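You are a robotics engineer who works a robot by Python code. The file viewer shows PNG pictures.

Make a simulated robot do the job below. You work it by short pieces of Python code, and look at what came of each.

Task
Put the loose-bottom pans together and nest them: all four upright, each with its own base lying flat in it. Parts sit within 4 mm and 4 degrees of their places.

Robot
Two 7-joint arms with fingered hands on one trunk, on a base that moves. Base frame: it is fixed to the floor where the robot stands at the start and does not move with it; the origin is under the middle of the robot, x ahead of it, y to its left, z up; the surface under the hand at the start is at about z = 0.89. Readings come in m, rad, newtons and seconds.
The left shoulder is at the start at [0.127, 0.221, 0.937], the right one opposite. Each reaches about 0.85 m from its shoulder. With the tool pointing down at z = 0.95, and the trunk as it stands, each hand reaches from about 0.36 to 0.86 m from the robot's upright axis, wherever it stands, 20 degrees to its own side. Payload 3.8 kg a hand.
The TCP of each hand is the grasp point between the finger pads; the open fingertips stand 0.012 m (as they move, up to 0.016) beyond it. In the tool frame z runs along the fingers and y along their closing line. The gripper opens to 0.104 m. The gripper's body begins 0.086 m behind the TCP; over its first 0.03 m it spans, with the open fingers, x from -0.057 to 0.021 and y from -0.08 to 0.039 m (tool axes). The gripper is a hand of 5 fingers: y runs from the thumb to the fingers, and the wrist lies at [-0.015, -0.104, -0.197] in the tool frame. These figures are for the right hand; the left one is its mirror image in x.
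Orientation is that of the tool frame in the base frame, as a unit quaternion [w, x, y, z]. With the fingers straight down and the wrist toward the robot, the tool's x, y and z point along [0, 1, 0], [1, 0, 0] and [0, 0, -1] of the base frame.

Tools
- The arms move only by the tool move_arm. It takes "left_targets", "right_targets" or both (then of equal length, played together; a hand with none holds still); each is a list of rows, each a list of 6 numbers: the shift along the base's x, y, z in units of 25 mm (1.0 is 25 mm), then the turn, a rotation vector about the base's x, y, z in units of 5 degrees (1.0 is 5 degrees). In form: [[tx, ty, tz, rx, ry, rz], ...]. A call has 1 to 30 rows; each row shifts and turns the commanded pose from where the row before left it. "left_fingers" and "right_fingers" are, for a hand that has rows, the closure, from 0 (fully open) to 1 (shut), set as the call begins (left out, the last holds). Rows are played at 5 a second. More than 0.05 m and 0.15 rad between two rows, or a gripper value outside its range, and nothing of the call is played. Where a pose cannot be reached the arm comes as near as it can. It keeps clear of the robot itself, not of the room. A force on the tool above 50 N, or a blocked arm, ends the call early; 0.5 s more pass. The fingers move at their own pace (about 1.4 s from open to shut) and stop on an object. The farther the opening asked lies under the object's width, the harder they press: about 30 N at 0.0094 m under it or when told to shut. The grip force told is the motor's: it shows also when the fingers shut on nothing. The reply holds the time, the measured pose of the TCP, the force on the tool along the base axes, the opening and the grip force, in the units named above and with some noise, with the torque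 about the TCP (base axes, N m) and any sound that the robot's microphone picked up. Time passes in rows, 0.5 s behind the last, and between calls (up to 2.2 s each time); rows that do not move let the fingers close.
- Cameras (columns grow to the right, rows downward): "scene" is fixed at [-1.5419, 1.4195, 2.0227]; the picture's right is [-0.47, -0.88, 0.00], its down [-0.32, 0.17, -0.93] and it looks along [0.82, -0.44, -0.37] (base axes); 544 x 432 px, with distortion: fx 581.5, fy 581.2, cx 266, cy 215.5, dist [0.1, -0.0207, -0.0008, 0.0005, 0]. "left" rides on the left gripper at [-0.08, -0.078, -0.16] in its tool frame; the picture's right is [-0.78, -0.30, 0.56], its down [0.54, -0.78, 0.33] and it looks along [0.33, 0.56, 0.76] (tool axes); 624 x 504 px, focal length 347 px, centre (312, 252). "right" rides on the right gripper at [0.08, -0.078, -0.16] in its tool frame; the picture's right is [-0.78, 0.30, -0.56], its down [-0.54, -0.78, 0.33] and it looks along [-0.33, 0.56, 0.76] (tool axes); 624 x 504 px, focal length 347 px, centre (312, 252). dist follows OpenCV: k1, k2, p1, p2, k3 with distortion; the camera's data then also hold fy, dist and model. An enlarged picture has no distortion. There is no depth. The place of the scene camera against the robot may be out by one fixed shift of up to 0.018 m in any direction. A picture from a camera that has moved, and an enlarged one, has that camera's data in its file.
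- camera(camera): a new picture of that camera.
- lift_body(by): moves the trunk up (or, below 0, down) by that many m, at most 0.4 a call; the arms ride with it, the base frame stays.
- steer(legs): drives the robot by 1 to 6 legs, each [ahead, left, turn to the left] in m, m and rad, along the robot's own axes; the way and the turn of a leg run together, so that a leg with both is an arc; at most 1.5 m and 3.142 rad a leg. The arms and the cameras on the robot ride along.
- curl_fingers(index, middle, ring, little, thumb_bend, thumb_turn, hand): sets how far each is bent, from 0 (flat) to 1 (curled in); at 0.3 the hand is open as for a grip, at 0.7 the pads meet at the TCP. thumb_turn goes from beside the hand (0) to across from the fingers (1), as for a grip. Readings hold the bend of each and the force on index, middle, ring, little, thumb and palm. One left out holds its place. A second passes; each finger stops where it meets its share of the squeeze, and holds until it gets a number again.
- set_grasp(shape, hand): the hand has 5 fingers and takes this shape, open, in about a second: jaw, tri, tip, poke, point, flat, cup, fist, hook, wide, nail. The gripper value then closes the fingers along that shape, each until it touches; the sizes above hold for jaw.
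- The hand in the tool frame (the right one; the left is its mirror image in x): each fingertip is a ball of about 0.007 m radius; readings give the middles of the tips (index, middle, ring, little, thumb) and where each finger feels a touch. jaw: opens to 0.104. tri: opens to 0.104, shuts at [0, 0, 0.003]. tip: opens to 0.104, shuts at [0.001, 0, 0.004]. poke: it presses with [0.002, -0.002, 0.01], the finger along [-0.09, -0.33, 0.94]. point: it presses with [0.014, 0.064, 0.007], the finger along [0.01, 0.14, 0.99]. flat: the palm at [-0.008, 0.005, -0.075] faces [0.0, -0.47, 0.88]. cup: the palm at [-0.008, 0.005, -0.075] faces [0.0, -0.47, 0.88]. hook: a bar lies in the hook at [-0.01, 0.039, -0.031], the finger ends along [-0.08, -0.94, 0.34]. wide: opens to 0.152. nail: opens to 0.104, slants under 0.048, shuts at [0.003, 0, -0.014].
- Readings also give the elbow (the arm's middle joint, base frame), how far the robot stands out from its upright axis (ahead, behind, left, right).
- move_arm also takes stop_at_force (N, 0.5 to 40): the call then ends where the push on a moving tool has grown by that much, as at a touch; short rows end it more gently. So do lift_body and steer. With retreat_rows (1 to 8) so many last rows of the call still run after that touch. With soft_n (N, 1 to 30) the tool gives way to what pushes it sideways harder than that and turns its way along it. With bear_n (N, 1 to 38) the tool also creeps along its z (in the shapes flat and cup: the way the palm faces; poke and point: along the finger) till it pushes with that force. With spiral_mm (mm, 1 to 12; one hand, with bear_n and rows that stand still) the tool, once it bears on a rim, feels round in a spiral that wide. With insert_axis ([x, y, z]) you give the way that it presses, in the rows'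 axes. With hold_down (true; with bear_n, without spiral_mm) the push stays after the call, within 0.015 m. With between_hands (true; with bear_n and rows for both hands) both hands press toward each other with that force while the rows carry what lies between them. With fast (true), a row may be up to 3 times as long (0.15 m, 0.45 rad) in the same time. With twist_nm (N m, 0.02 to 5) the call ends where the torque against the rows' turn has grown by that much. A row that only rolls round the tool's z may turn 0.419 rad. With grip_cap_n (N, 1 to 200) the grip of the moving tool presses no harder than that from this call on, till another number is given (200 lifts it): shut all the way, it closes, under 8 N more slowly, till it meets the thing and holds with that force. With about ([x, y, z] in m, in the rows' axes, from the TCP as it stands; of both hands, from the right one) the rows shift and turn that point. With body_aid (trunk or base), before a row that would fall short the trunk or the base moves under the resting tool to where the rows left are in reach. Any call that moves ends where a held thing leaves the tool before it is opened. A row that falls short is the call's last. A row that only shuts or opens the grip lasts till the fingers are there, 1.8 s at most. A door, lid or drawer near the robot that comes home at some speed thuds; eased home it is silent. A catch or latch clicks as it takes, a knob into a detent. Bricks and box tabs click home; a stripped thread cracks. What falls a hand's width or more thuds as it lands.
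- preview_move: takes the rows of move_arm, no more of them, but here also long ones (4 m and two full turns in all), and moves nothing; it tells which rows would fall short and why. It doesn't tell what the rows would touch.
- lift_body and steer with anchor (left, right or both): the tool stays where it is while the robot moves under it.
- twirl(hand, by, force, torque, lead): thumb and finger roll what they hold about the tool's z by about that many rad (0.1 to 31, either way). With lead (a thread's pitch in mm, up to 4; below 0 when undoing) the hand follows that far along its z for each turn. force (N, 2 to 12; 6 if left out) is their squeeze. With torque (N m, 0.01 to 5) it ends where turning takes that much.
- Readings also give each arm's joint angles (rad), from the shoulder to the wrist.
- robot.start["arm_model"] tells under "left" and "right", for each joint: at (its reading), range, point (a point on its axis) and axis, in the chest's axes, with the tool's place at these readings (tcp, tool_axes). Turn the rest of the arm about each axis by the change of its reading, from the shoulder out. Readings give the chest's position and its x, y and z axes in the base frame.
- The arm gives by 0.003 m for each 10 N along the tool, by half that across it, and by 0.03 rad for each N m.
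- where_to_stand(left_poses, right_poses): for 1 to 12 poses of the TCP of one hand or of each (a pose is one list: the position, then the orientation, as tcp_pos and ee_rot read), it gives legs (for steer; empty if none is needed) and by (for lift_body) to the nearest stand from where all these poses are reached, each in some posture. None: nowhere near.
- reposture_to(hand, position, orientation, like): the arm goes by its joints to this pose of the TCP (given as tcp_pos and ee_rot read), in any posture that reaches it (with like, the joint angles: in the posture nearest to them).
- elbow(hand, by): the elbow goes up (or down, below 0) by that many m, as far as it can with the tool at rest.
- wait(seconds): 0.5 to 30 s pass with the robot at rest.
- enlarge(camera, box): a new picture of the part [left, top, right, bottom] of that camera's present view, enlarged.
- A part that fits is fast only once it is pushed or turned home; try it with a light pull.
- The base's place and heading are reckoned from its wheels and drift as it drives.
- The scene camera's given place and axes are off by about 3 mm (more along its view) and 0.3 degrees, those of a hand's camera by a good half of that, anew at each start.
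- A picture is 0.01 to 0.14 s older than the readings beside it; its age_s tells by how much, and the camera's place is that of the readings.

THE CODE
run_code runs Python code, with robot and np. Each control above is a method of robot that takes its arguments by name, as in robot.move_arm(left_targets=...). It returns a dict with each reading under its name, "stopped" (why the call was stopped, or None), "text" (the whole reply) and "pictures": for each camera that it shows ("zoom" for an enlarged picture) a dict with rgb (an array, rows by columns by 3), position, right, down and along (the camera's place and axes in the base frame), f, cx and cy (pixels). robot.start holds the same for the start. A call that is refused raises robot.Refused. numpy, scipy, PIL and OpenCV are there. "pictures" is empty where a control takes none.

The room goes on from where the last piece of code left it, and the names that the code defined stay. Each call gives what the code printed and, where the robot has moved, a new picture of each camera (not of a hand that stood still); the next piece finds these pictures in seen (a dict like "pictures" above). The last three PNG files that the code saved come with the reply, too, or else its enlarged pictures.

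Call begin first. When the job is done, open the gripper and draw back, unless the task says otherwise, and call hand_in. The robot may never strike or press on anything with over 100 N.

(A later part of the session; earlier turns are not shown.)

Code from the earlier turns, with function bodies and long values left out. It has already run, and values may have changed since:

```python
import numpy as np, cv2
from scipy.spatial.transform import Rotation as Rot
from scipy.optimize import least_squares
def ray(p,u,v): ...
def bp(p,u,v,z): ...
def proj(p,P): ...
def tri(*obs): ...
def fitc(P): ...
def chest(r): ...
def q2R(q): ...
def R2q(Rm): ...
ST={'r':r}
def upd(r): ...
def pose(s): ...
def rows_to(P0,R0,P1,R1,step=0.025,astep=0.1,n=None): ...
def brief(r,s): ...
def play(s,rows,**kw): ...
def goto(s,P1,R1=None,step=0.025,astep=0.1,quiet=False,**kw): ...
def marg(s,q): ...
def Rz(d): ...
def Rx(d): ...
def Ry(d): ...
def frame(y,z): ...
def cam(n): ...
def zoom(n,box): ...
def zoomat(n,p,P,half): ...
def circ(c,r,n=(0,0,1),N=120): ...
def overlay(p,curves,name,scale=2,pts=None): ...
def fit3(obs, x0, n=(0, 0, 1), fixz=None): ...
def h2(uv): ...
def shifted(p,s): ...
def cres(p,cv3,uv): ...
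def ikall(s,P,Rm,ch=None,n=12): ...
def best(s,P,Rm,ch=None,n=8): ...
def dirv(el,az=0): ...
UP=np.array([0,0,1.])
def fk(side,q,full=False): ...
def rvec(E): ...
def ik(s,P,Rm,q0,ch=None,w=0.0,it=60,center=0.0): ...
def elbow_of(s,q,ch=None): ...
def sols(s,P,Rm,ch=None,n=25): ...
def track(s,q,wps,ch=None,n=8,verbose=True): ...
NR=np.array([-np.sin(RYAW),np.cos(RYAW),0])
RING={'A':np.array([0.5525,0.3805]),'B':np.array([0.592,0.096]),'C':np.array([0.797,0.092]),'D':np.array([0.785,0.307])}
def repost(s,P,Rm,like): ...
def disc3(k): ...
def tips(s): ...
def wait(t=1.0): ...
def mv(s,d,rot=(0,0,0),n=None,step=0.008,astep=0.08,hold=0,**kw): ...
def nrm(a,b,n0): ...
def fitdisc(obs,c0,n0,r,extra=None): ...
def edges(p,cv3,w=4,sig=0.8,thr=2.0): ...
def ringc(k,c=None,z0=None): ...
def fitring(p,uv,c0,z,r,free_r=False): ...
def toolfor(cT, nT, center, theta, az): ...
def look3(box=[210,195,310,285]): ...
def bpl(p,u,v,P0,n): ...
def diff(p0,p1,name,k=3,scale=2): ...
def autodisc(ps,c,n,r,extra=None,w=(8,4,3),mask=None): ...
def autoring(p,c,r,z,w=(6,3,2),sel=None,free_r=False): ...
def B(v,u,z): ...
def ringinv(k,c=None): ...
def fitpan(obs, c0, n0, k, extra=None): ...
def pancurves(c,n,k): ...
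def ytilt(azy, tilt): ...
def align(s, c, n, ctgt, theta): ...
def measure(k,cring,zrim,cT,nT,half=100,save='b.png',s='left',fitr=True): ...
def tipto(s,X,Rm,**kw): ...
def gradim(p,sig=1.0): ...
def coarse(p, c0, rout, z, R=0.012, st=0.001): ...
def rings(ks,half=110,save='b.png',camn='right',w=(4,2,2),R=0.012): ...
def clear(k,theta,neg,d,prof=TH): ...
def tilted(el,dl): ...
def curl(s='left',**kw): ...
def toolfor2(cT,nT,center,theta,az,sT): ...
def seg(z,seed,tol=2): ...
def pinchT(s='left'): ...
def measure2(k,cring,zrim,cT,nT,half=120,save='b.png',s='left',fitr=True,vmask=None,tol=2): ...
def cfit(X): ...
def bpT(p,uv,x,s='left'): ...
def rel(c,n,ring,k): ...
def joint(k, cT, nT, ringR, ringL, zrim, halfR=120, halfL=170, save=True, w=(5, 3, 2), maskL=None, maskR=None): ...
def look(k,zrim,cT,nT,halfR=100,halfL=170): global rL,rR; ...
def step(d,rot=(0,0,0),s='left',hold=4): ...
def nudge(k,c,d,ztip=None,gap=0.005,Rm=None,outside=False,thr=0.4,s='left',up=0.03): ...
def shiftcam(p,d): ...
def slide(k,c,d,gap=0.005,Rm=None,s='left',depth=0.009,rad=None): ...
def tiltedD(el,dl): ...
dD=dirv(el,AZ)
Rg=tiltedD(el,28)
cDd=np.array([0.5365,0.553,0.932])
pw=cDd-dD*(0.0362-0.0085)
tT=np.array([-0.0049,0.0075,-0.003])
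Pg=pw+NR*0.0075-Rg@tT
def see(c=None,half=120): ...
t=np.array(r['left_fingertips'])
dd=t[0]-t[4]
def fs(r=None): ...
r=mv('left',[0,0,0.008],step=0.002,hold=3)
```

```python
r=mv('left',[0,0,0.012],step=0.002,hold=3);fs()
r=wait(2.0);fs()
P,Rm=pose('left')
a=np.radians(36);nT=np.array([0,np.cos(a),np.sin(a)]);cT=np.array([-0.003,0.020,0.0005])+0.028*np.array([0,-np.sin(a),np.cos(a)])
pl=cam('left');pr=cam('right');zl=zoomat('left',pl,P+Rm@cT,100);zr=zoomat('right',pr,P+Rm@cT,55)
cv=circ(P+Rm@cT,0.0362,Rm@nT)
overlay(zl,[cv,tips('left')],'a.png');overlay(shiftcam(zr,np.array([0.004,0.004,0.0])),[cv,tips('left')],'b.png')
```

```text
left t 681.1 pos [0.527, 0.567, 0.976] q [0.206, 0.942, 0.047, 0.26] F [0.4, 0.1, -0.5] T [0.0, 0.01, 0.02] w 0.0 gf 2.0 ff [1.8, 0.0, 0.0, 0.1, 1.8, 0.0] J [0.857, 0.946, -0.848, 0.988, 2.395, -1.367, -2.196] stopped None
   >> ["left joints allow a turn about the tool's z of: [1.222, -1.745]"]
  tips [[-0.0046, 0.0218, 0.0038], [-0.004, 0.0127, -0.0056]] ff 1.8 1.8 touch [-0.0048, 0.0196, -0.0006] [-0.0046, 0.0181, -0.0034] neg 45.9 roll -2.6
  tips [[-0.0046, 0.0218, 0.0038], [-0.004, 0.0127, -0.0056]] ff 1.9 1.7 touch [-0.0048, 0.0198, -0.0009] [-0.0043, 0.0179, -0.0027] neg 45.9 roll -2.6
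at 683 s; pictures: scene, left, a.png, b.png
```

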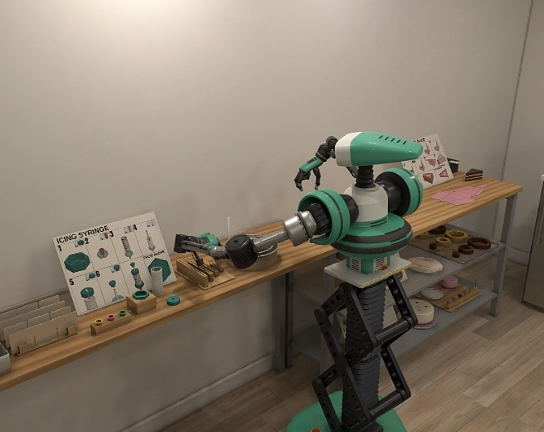

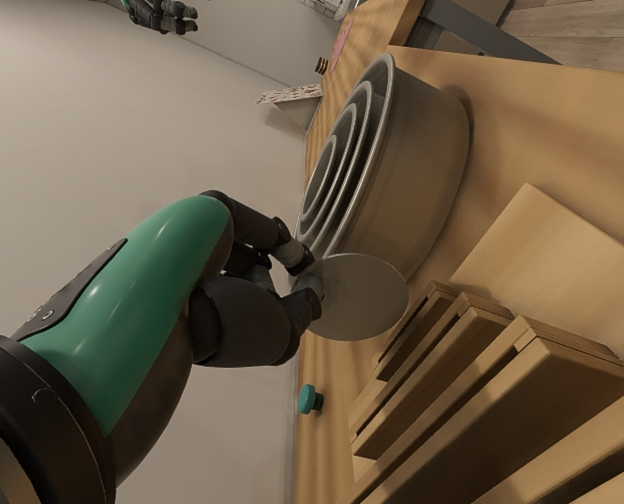

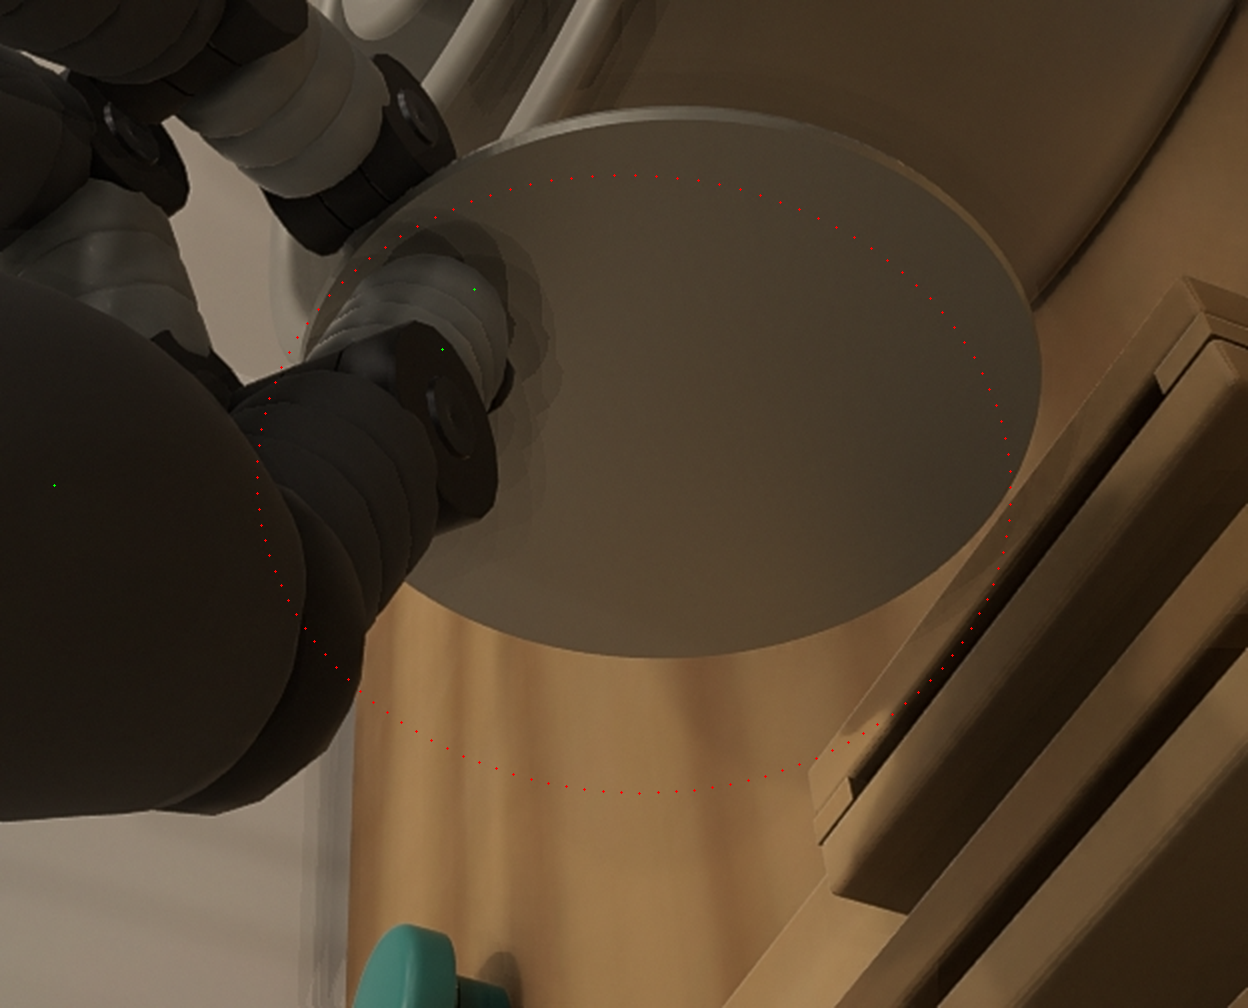

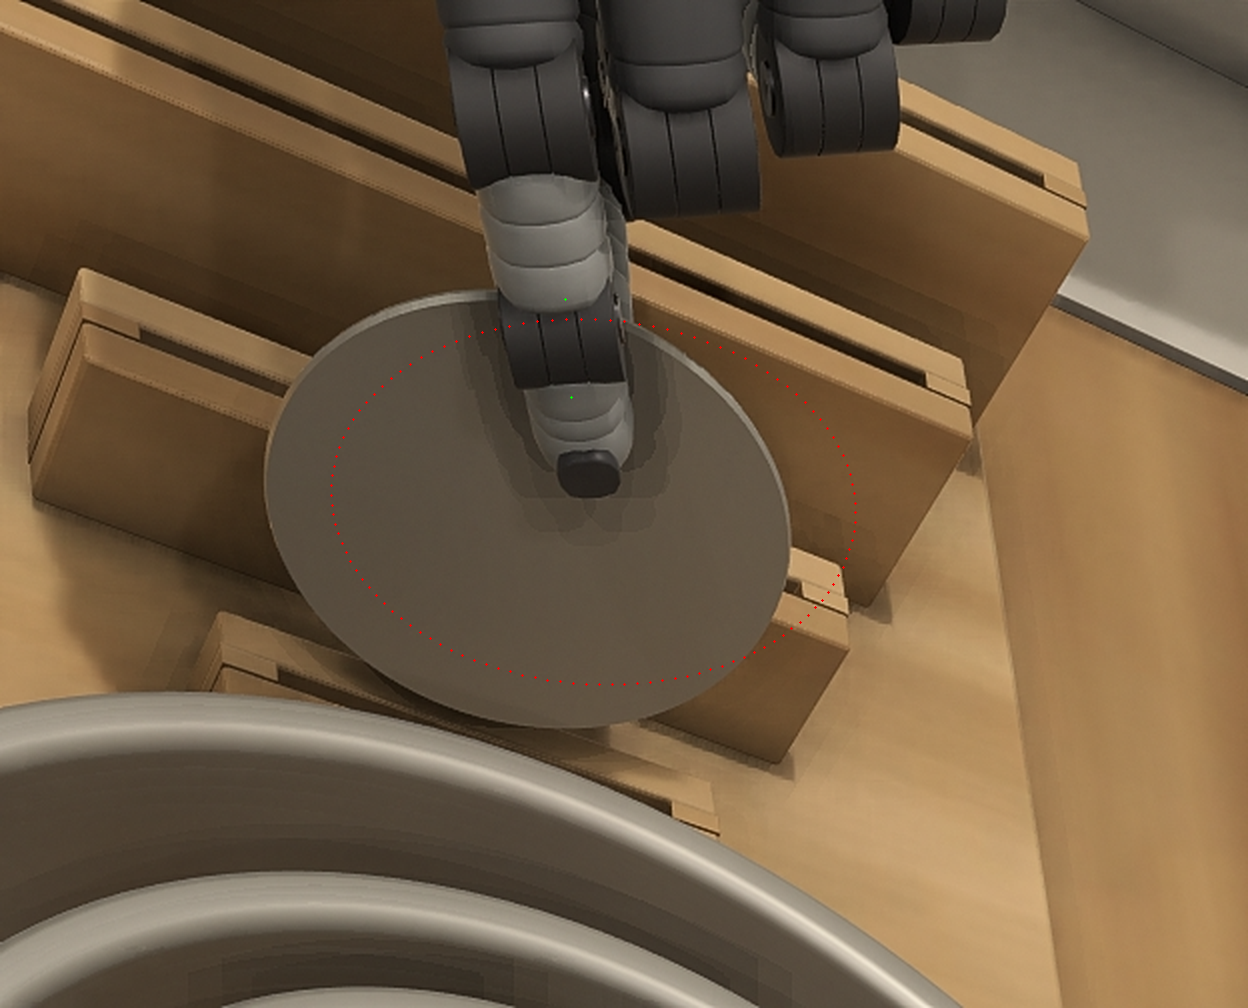

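```python
print(ST['r']['left_bend'])
r=curl(index=0.645);fs()
r=wait(1.5);fs()
def fitD(cT,nT,halfL=100,halfR=55,lr=(0.004,0.004,0.0),save=True):
    P,Rm=pose('left');t=np.array(ST['r']['left_fingertips']);pinch=P+Rm@((t[0]+t[4])/2)
    c=P+Rm@cT;n=Rm@nT
    pl=cam('left');pr=cam('right');zl=zoomat('left',pl,c,halfL);zr=shiftcam(zoomat('right',pr,c,halfR),np.array(lr))
    obs=[]
    for z in (zl,zr):
        seed=proj(z,c+(c-pinch)*0.4)[0];uv=seg(z,seed,2);pp=proj(z,pinch)[0];cc=proj(z,c)[0]
        dv=(cc-pp)/np.linalg.norm(cc-pp);uv=uv[(uv-pp)@dv>0.45*np.linalg.norm(cc-pp)];uv=uv[::max(1,len(uv)//30)];obs.append((z,uv))
    def f(x):
        nn=nrm(x[3],x[4],n);e=cres(zl,circ(x[:3],0.0362,nn,360),obs[0][1])+cres(zr,circ(x[:3]+x[5:8],0.0362,nn,360),obs[1][1])
        return np.array(e+[((pinch-x[:3])@nn)*300]+list(x[5:8]*500))
    o=least_squares(f,np.r_[c,0,0,0,0,0],x_scale=[.01,.01,.01,.1,.1,.01,.01,.01],loss='soft_l1',max_nfev=30)
    c,n=o.x[:3],nrm(o.x[3],o.x[4],n);cT=Rm.T@(c-P);nT=Rm.T@n
    print('cT',cT,'nT',nT,'neg',np.degrees(np.arctan2(nT[2],nT[1])).round(1),'depth',round(0.0362-np.linalg.norm(np.cross(pinch-c,n)),4),'res',np.median(np.abs(o.fun)).round(2),'dR',o.x[5:8])
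    if save:overlay(zl,[circ(c,0.0362,n),tips('left')],'a.png');overlay(zr,[circ(c+o.x[5:8],0.0362,n),tips('left')],'b.png')
    return cT,nT
a=np.radians(28);nT=np.array([0,np.cos(a),np.sin(a)]);cT=np.array([-0.012,0.005,0.023])
cT,nT=fitD(cT,nT)
```

```text
[0.57, 0.93, 0.95, 0.96, 0.82, 1.0]
bend [0.58, 0.93, 0.95, 0.96, 0.81, 1.0] ff [4.2, 0.0, 0.0, 0.0, 4.0, 0.1] F [0.9, 0.6, -0.2] stop None
[[-0.0062, 0.0198, 0.0065], [0.0082, -0.004, -0.0476], [-0.004, 0.0116, -0.0045]]
  tips [[-0.0062, 0.0198, 0.0065], [-0.004, 0.0116, -0.0045]] ff 4.2 4.0 touch [-0.0058, 0.0163, 0.0001] [-0.0055, 0.0164, -0.0025] neg 53.3 roll -9.1
  tips [[-0.0062, 0.0198, 0.0065], [-0.004, 0.0116, -0.0045]] ff 4.0 3.9 touch [-0.0047, 0.0173, 0.0003] [-0.0064, 0.0163, -0.0028] neg 53.3 roll -9.1
cT [-0.0383 -0.0106 -0.0546] nT [-0.2766  0.7217  0.6345] neg 41.3 depth -0.0172 res 2.79 dR [ 0.062  -0.053  -0.0396]
at 686 s; pictures: scene, a.png, b.png
```

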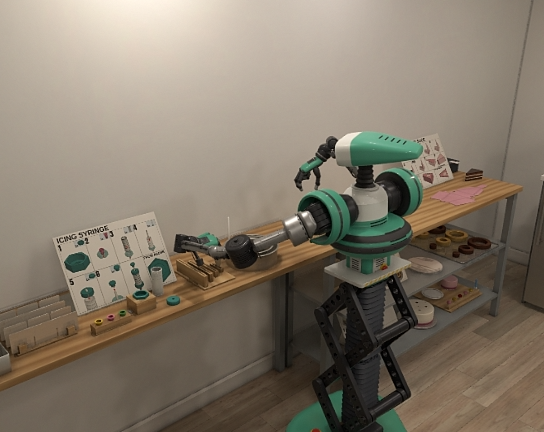

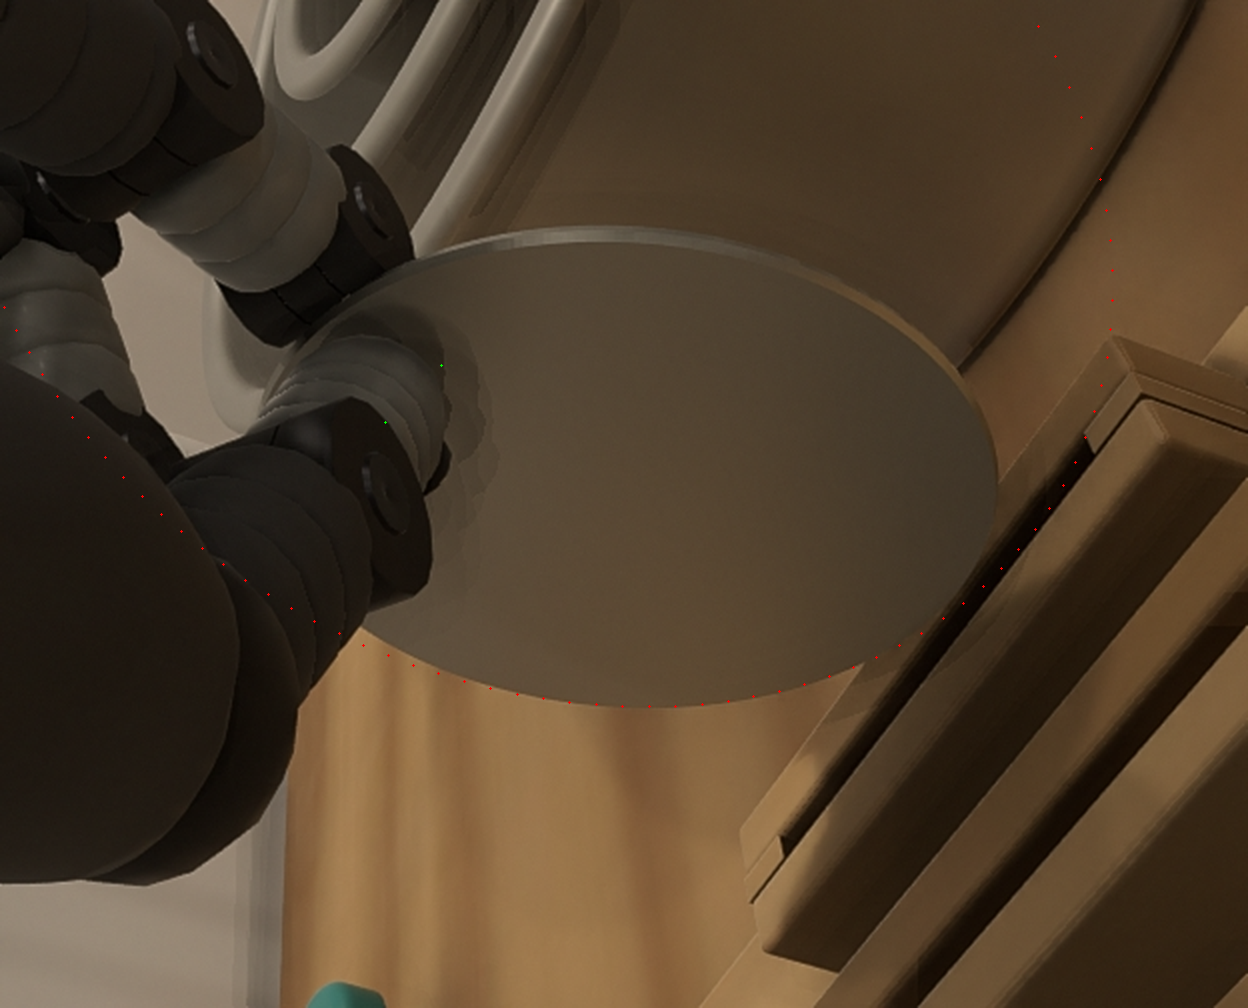

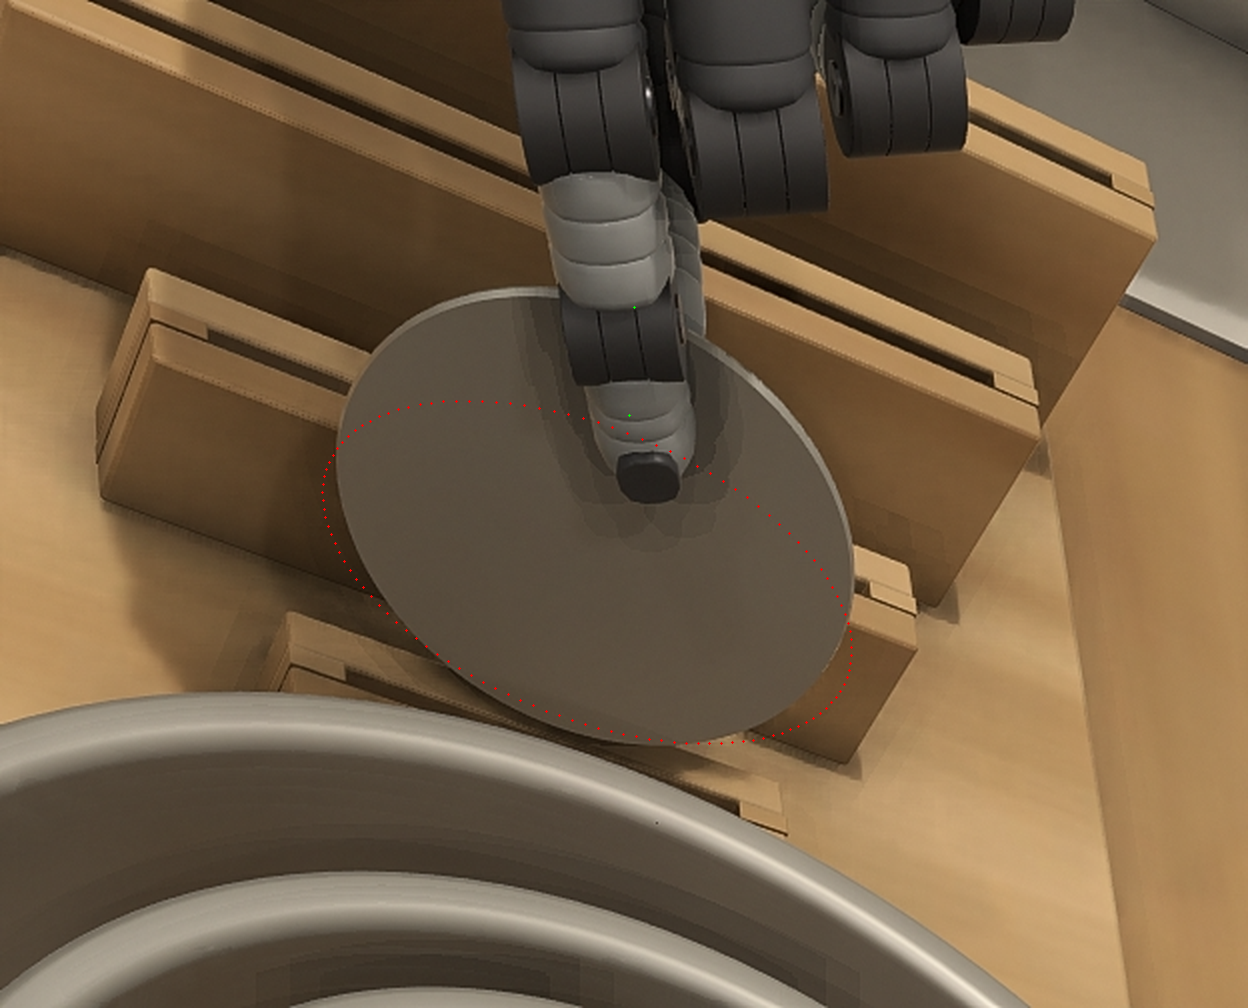

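```python
def fitDman(zl,uvl,zr,uvr,cT,nT,save=True):
    P,Rm=pose('left');t=np.array(ST['r']['left_fingertips']);pinch=P+Rm@((t[0]+t[4])/2)
    c=P+Rm@cT;n=Rm@nT
    def f(x):
        nn=nrm(x[3],x[4],n);e=cres(zl,circ(x[:3],0.0362,nn,540),uvl)+cres(zr,circ(x[:3]+x[5:8],0.0362,nn,540),uvr)
        return np.array(e+[((pinch-x[:3])@nn)*300]+list(x[5:8]*400))
    o=least_squares(f,np.r_[c,0,0,0,0,0],x_scale=[.01,.01,.01,.1,.1,.01,.01,.01],loss='soft_l1',max_nfev=40)
    c,n=o.x[:3],nrm(o.x[3],o.x[4],n);cT=Rm.T@(c-P);nT=Rm.T@n
    print('cT',cT,'nT',nT,'neg',np.degrees(np.arctan2(nT[2],nT[1])).round(1),'depth',round(0.0362-np.linalg.norm(np.cross(pinch-c,n)),4),'res',np.round(o.fun,1),'dR',o.x[5:8])
    if save:overlay(zl,[circ(c,0.0362,n),tips('left')],'a.png');overlay(zr,[circ(c+o.x[5:8],0.0362,n),tips('left')],'b.png')
    return cT,nT
P,Rm=pose('left');a=np.radians(28);nT=np.array([0,np.cos(a),np.sin(a)]);cT=np.array([-0.012,0.005,0.023]);c=P+Rm@cT
pl=cam('left');pr=cam('right');zl=zoomat('left',pl,c,100);zr=shiftcam(zoomat('right',pr,c,55),np.array([0.004,0.004,0]))
uvl=h2([(430,263),(520,239),(610,234),(720,245),(820,277),(910,333),(975,405),(998,485),(975,575),(910,638),(800,687),(670,707),(540,698),(440,668),(375,635)])
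uvr=h2([(540,291),(470,295),(400,328),(352,385),(337,460),(352,545),(410,632),(500,702),(600,738),(690,742),(780,712),(838,645),(853,570),(828,470),(775,398),(715,350)])
cT,nT=fitDman(zl,uvl,zr,uvr,cT,nT)
```

```text
cT [-0.0105  0.0073  0.0245] nT [-0.216   0.8927  0.3956] neg 23.9 depth 0.0108 res [-0.4 -0.1 -0.1  0.   0.  -0.2 -0.2 -0.3  0.1 -0.1 -0.3 -0.2 -0.1 -0.2 -0.3  0.4  0.1  0.4  0.5  0.6 -0.1 -0.2 -0.1  0.2  0.5  0.6  0.7  0.5 -0.1
 -0.1  0.1 -0.9 -0.7  0.4 -0.7] dR [-0.0017  0.001  -0.0018]
at 686 s; pictures: a.png, b.png
```

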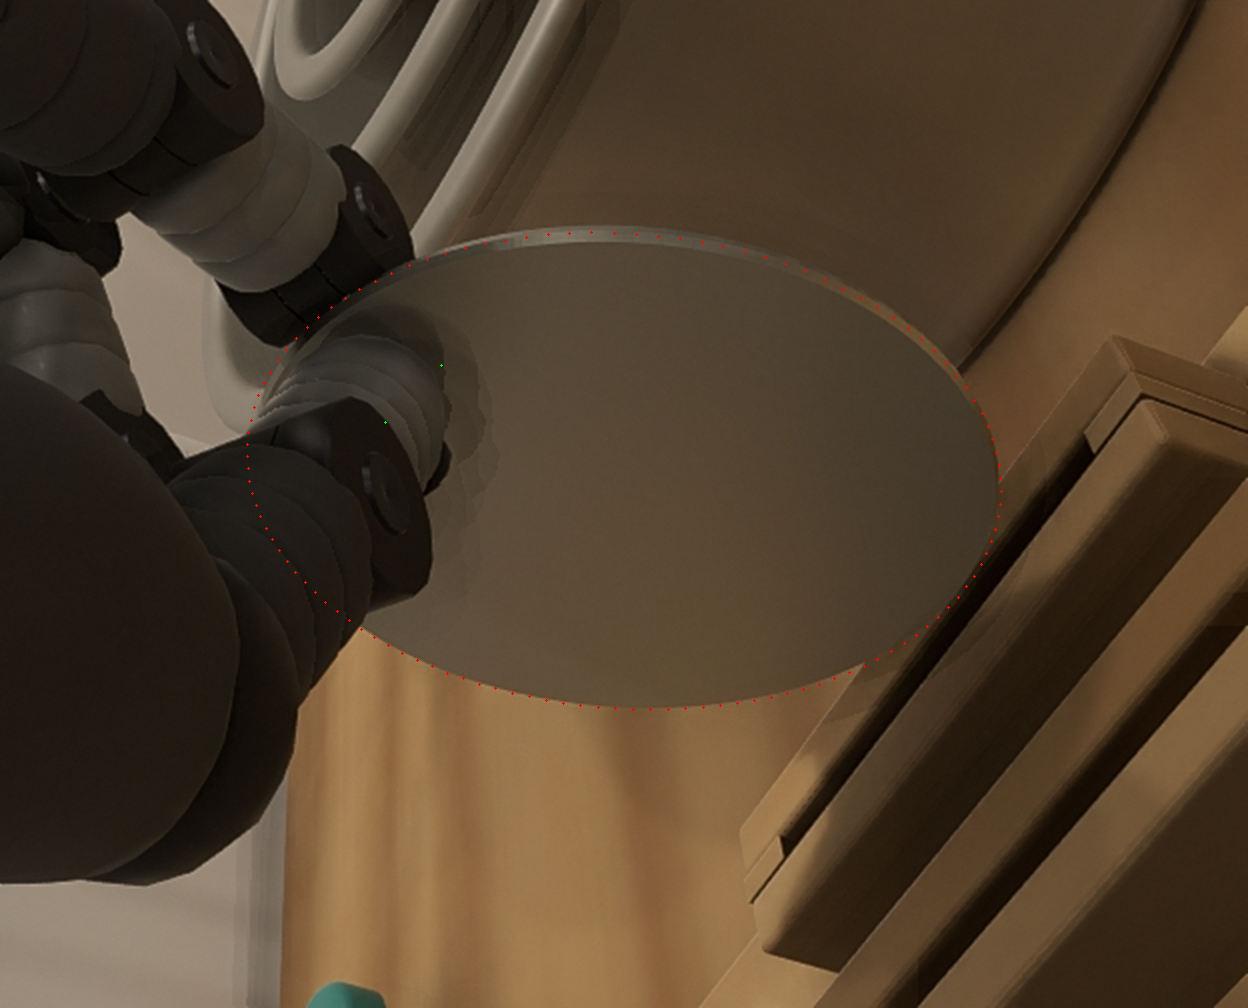

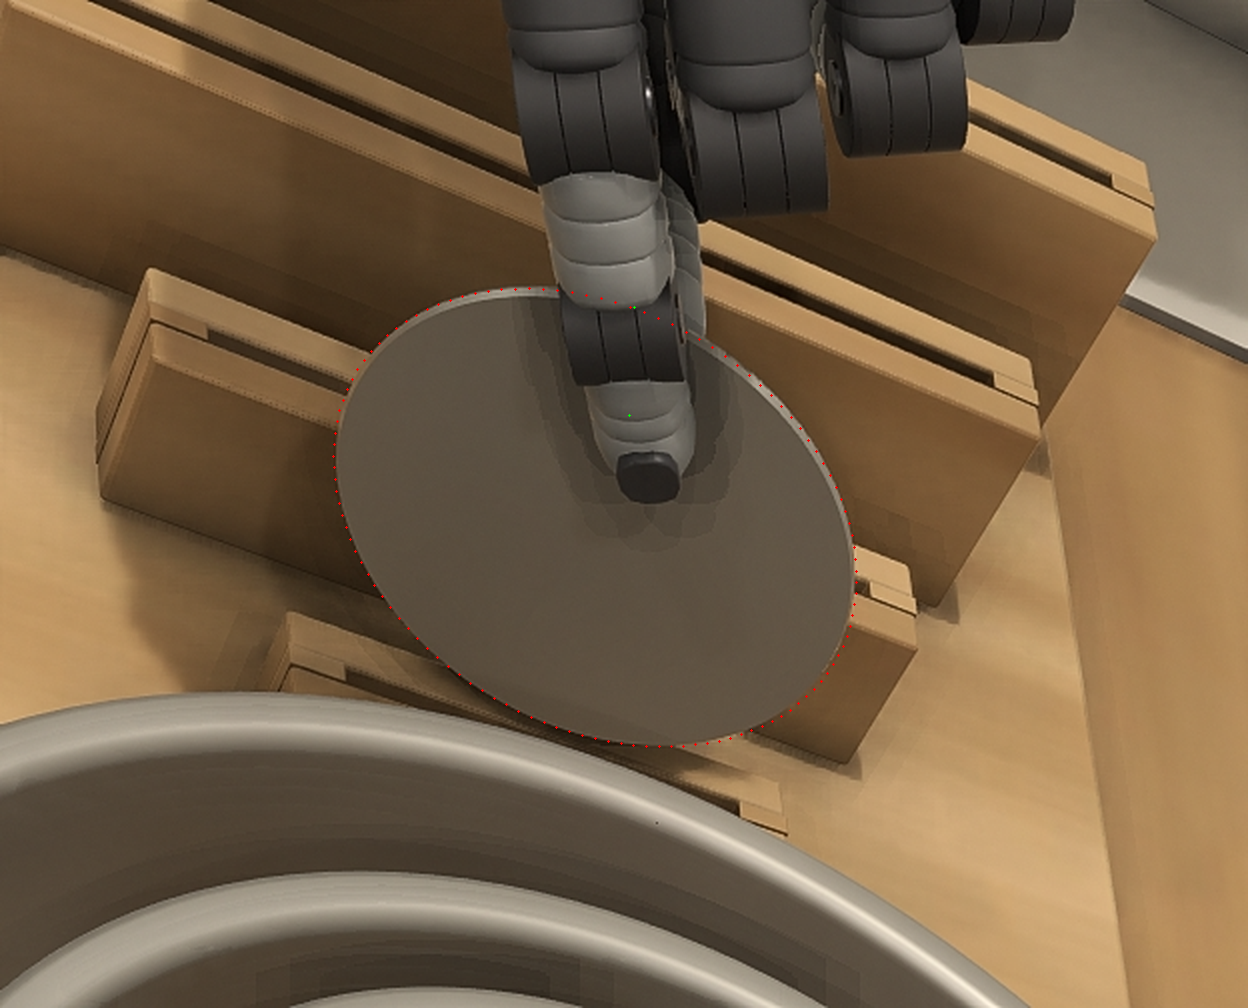

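```python
J={}
for nm,uv,x,dx in (('DIP',(372,212),-0.0137,0.007),('PIP',(208,55),-0.0155,0.008),('thIP',(388,492),-0.012,0.008),('midPIP',(60,205),0.003,0.008)):
    J[nm]=bpT(zl,h2([uv])[0],x)+[dx,0,0];print(nm,J[nm])
for nm,uv,x in (('DIP',(625,335),-0.0067),('PIP',(585,120),-0.0075),('midPIP',(762,160),0.011),('ringPIP',(900,100),0.028)):
    X=tri([zl,zr],[proj(zl,P+Rm@J[nm])[0],h2([uv])[0]]) if False else None
    if nm in J: print(nm,proj(zr,P+Rm@J[nm]+[-0.0017,0.001,-0.0018])*2,uv)
t=np.array(ST['r']['left_fingertips'])
def caps():
    return [(t[0]+[0,0,-0.002],J['DIP'],0.007),(J['DIP'],J['PIP'],0.008),(J['PIP'],np.array([-0.009,0.029,-0.077]),0.009),
     (J['midPIP'],np.array([0.009,0.003,-0.032]),0.009),(J['midPIP'],np.array([0.010,0.03,-0.08]),0.009),(J['midPIP']+[0.017,-0.002,-0.007],np.array([0.027,0.003,-0.04]),0.009),
     (t[4],J['thIP'],0.008),(J['thIP'],np.array([-0.003,-0.022,-0.049]),0.0095)]
def insD(theta,az,psi=0,ctr=np.zeros(2),cT=None,nT=None):
    sT=cT-(t[0]+t[4])/2;sT=Rot.from_rotvec(nT*np.radians(psi)).apply(sT)
    th=np.radians(theta);dl=0.0119*np.sin(th)-0.0007
    return toolfor2(cT,-nT,np.r_[ctr,0.903+0.0362*np.sin(th)+0.0006]+dirv(0,az)*dl,theta,az,sT)
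def clr(P1,R1):
    out=[]
    for a,b,rr in caps():
        X=P1+(a+np.linspace(0,1,12)[:,None]*(b-a))@R1.T;rad=np.hypot(X[:,0],X[:,1]);dz=np.maximum(X[:,2]-0.975,0)
        dr=np.maximum(0.0401-rad,0)+np.maximum(rad-0.044,0)
        out.append(round(float((np.hypot(dr,dz)-0.002-rr).min()*1000),1))
    return out
for th in (54,56,58,60):
    for psi in (-8,0,8):
        print(th,psi,clr(*insD(th,150,psi,cT=cT,nT=nT)))
```

```text
DIP [-0.0067  0.0255 -0.0127]
PIP [-0.0075  0.0311 -0.0363]
thIP [-0.004  -0.0052 -0.0246]
midPIP [ 0.011   0.0286 -0.0349]
DIP [[590.393 261.675]] (625, 335)
PIP [[559.4067  59.746 ]] (585, 120)
midPIP [[709.1279  67.7841]] (762, 160)
54 -8 [12.9, 3.0, 2.6, 13.2, 13.2, 22.6, 12.7, 10.7]
54 0 [14.6, 6.4, 6.0, 12.3, 12.3, 18.7, 17.1, 15.2]
54 8 [14.9, 7.7, 7.5, 8.9, 8.9, 14.1, 19.7, 18.1]
56 -8 [14.0, 5.3, 5.1, 16.1, 16.1, 25.3, 11.6, 9.6]
56 0 [16.0, 8.9, 8.8, 15.1, 15.1, 21.0, 15.7, 13.9]
56 8 [16.3, 10.3, 10.4, 11.3, 11.3, 15.9, 18.1, 16.4]
58 -8 [15.1, 7.4, 7.4, 18.9, 18.9, 27.9, 10.4, 8.6]
58 0 [17.3, 11.3, 11.5, 17.8, 17.8, 23.1, 14.2, 12.5]
58 8 [17.7, 12.7, 13.3, 13.6, 13.6, 17.6, 16.4, 14.8]
60 -8 [16.2, 9.5, 9.7, 21.7, 21.7, 30.4, 9.2, 7.4]
60 0 [18.7, 13.6, 14.1, 20.4, 20.4, 25.0, 12.8, 11.1]
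60 8 [19.1, 15.1, 16.1, 15.8, 15.8, 19.2, 14.8, 13.2]
at 686 s; pictures: none, as the robot has not moved
```

```python
AZD=150
P,Rm=pose('left')
Pi,Ri=insD(55,AZD,3,RING['D']+np.array([0.005,0.004]),cT,nT);print(Pi,Ri)
q=np.array(ST['r']['left_joint angles'])
wp=[(P+UP*0.085,Rm),(Pi+UP*0.105,Ri)]
q2,w=track('left',q,wp+[(Pi,Ri)])
if w>0.15:
    r=goto('left',*wp[0],step=0.008);fs()
    r=goto('left',*wp[1],step=0.01,astep=0.05);fs()
    r=wait(1.0);fs()
    P,Rm=pose('left');c=P+Rm@cT
    pl=cam('left');pr=cam('right');zl=zoomat('left',pl,c,100);zr=shiftcam(zoomat('right',pr,c,55),np.array([0.004,0.004,0]))
    cv=circ(c,0.0362,Rm@nT);JJ=P+np.array(list(J.values()))@Rm.T
    overlay(zl,[cv,tips('left'),JJ],'a.png');overlay(zr,[cv,tips('left'),JJ],'b.png')
```

```text
[0.5545 0.3858 0.9604] [[ 0.3974  0.9159 -0.0565]
 [ 0.8872 -0.3677  0.2788]
 [ 0.2346 -0.1609 -0.9587]]
    [ 0.79  0.94 -0.49  1.15  2.18 -1.47 -1.93] marg 0.51 err 0.0 jump 0.06 elb [0.1337 0.6215 1.1553]
    [ 1.18  0.69 -1.04  1.77  0.93 -1.47  0.24] marg 0.53 err 0.0 jump 0.35 elb [0.2262 0.5775 1.1852]
    [ 1.1   0.72 -1.23  1.72  0.83 -1.23  0.3 ] marg 0.57 err 0.0 jump 0.04 elb [0.2124 0.5798 1.1643]
left t 688.2 pos [0.5274, 0.5658, 1.0599] q [0.206, 0.942, 0.047, 0.26] F [0.4, -0.5, -0.9] T [0.05, -0.03, 0.01] w 0.0 gf 4.1 ff [4.1, 0.0, 0.0, 0.0, 3.9, 0.0] J [0.949, 1.047, -0.833, 1.145, 2.405, -1.372, -2.018] stopped None
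   >> ["left joints allow a turn about the tool's z of: [1.396, -1.396]"]
   err mm [ 0.4 -1.1 -1.1] deg [0. 0. 0.]
  tips [[-0.0062, 0.0198, 0.0065], [-0.004, 0.0116, -0.0045]] ff 4.1 3.9 touch [-0.0059, 0.0169, 0.0001] [-0.0065, 0.016, -0.0032] neg 53.3 roll -9.1
left t 694.6 pos [0.5536, 0.3873, 1.0657] q [-0.132, 0.826, 0.545, 0.055] F [0.2, 1.0, 0.6] T [0.0, -0.03, 0.01] w 0.0 gf 4.3 ff [4.1, 0.0, 0.0, 0.1, 3.9, 0.1] J [1.335, 0.75, -1.239, 1.778, 1.035, -1.365, 0.3] stopped None
   >> ["left joints allow a turn about the tool's z of: [1.92, -2.793]"]
   err mm [-0.8641  1.5455  0.299 ] deg [-0.0536 -0.1512 -0.1943]
  tips [[-0.0062, 0.0198, 0.0065], [-0.004, 0.0116, -0.0045]] ff 4.1 3.9 touch [-0.0049, 0.0179, 0.0] [-0.0053, 0.0159, -0.0039] neg 53.3 roll -9.1
  tips [[-0.0062, 0.0198, 0.0065], [-0.004, 0.0116, -0.0045]] ff 4.1 3.6 touch [-0.0048, 0.0171, 0.0003] [-0.0049, 0.0167, -0.0029] neg 53.3 roll -9.1
at 696 s; pictures: scene, left, a.png, b.png
```

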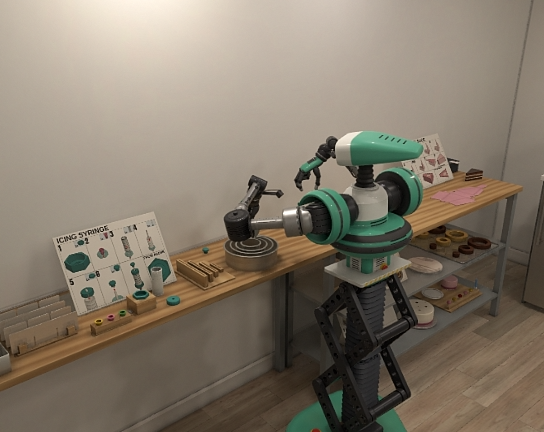

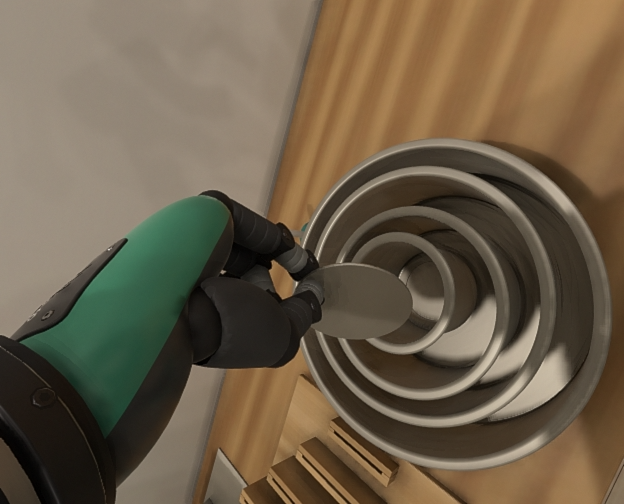

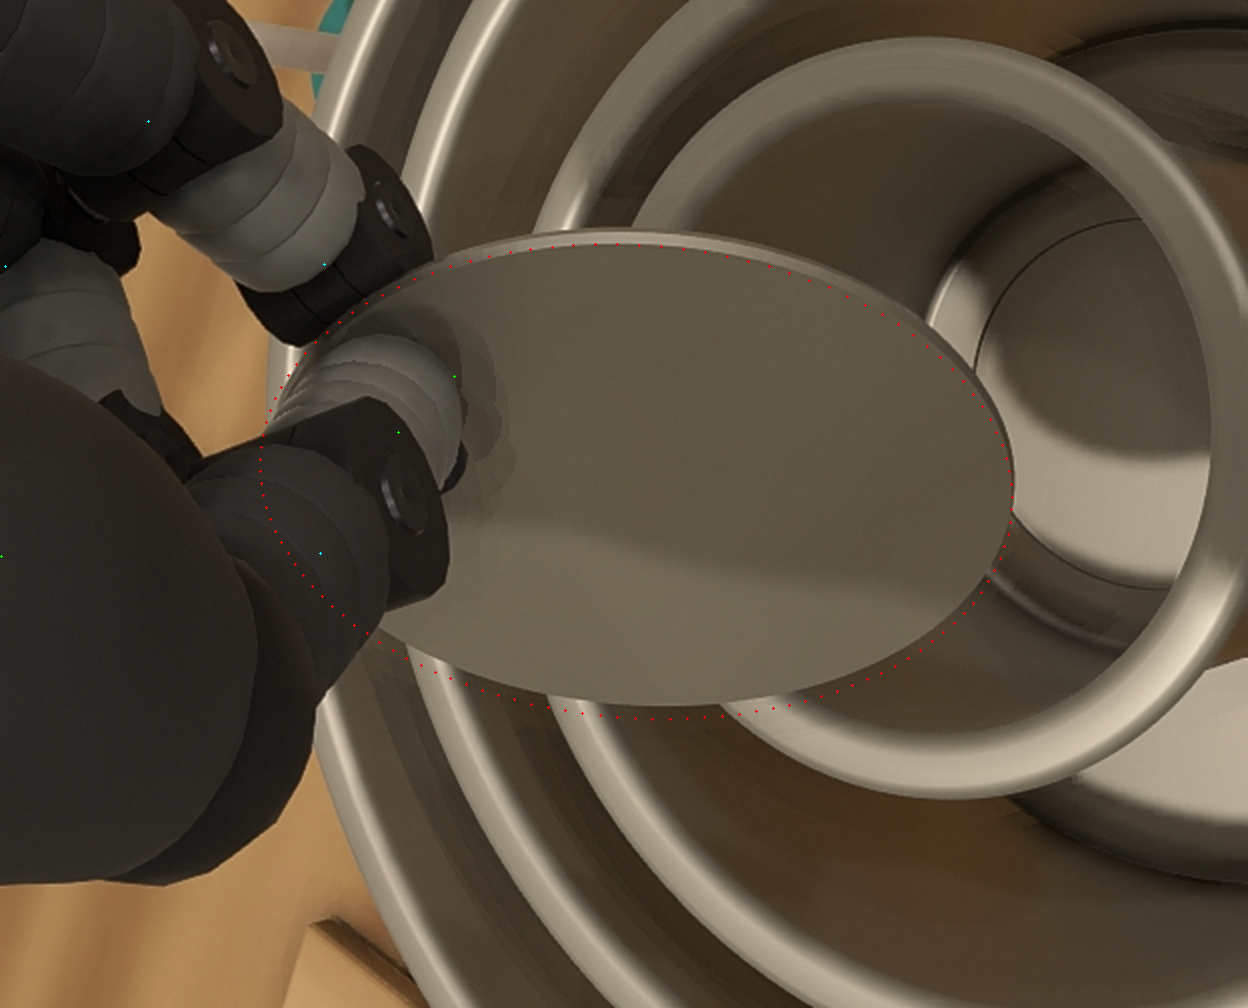

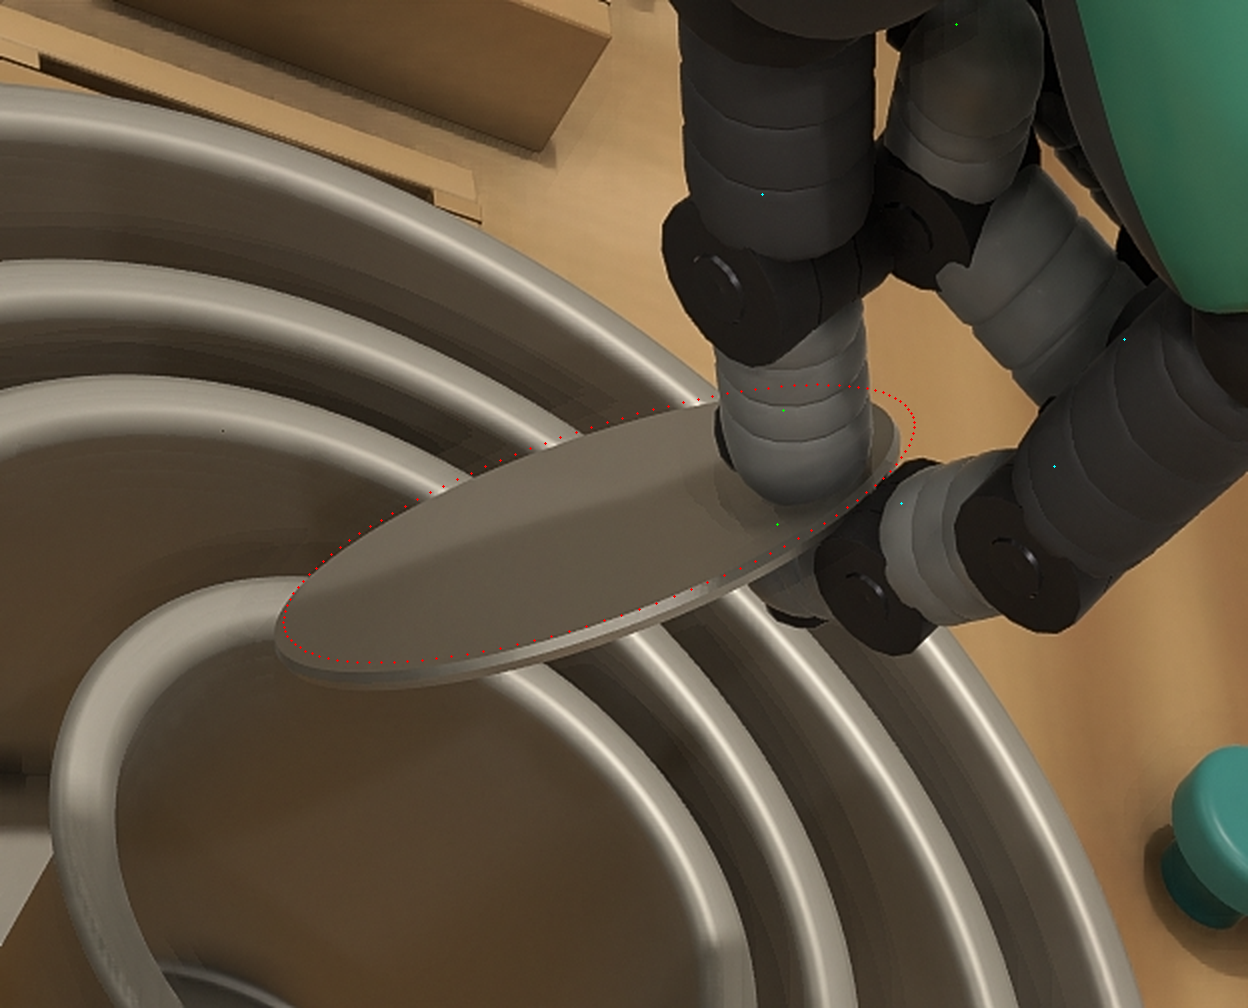

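```python
uvl=h2([(450,263),(540,240),(630,236),(740,248),(840,281),(930,337),(992,410),(1013,485),(990,575),(925,636),(815,686),(685,705),(555,696),(455,664),(390,631)])
uvr=h2([(710,405),(600,431),(500,466),(400,514),(320,570),(280,620),(281,657),(340,678),(430,675),(550,650),(660,613),(770,563),(860,505),(896,455),(885,414)])
cT,nT=fitDman(zl,uvl,zr,uvr,cT,nT)
def ringD(cl,cr,halfL=120,halfR=70):
    pl=cam('left');pr=cam('right');zl=zoomat('left',pl,np.r_[cl,0.97],halfL);zr=zoomat('right',pr,np.r_[cr,0.97],halfR)
    a=autoring(zl,coarse(zl,cl,0.0461,0.9755,R=0.005),0.0461,0.9755,w=(4,2,2));b=autoring(zr,coarse(zr,cr,0.0461,0.9755,R=0.005),0.0461,0.9755,w=(4,2,2))
    print('ring L',a,'R',b);return a[0],b[0],zl,zr
rL,rR,zl2,zr2=ringD(RING['D']+[0.005,0.004],RING['D'])
c=P+Rm@cT;n=-Rm@nT;print(rel(c,n,rL,'D'))
overlay(zl2,[circ(c,0.0362,n),circ(np.r_[rL,0.9755],0.0461),circ(np.r_[rL,0.903],0.0273)],'c.png')
```

```text
cT [-0.0107  0.0089  0.0268] nT [-0.2101  0.8937  0.3965] neg 23.9 depth 0.0094 res [-0.2 -0.  -0.1 -0.  -0.1 -0.2 -0.2 -0.1  0.3 -0.1 -0.2 -0.3 -0.1 -0.3 -0.2  0.2  0.3  0.3  0.2 -0.1 -0.3  0.1  0.1  0.1  0.1  0.   0.1  0.3 -0.2
 -0.2 -1.6 -0.5  0.1 -0. ] dR [-0.0013  0.0002 -0.0001]
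ring L (array([0.5648, 0.3787]), 0.0461, np.float64(0.14064740428909545), 49) R (array([0.5586, 0.372 ]), 0.0461, np.float64(0.2337260510916482), 89)
{'tilt': np.float64(55.2), 'az': np.float64(150.3), 'along': np.float64(9.3), 'lat': np.float64(1.7), 'lowz': np.float64(1.0064), 'radial': np.float64(30.0)}
at 696 s; pictures: a.png, b.png, c.png
```

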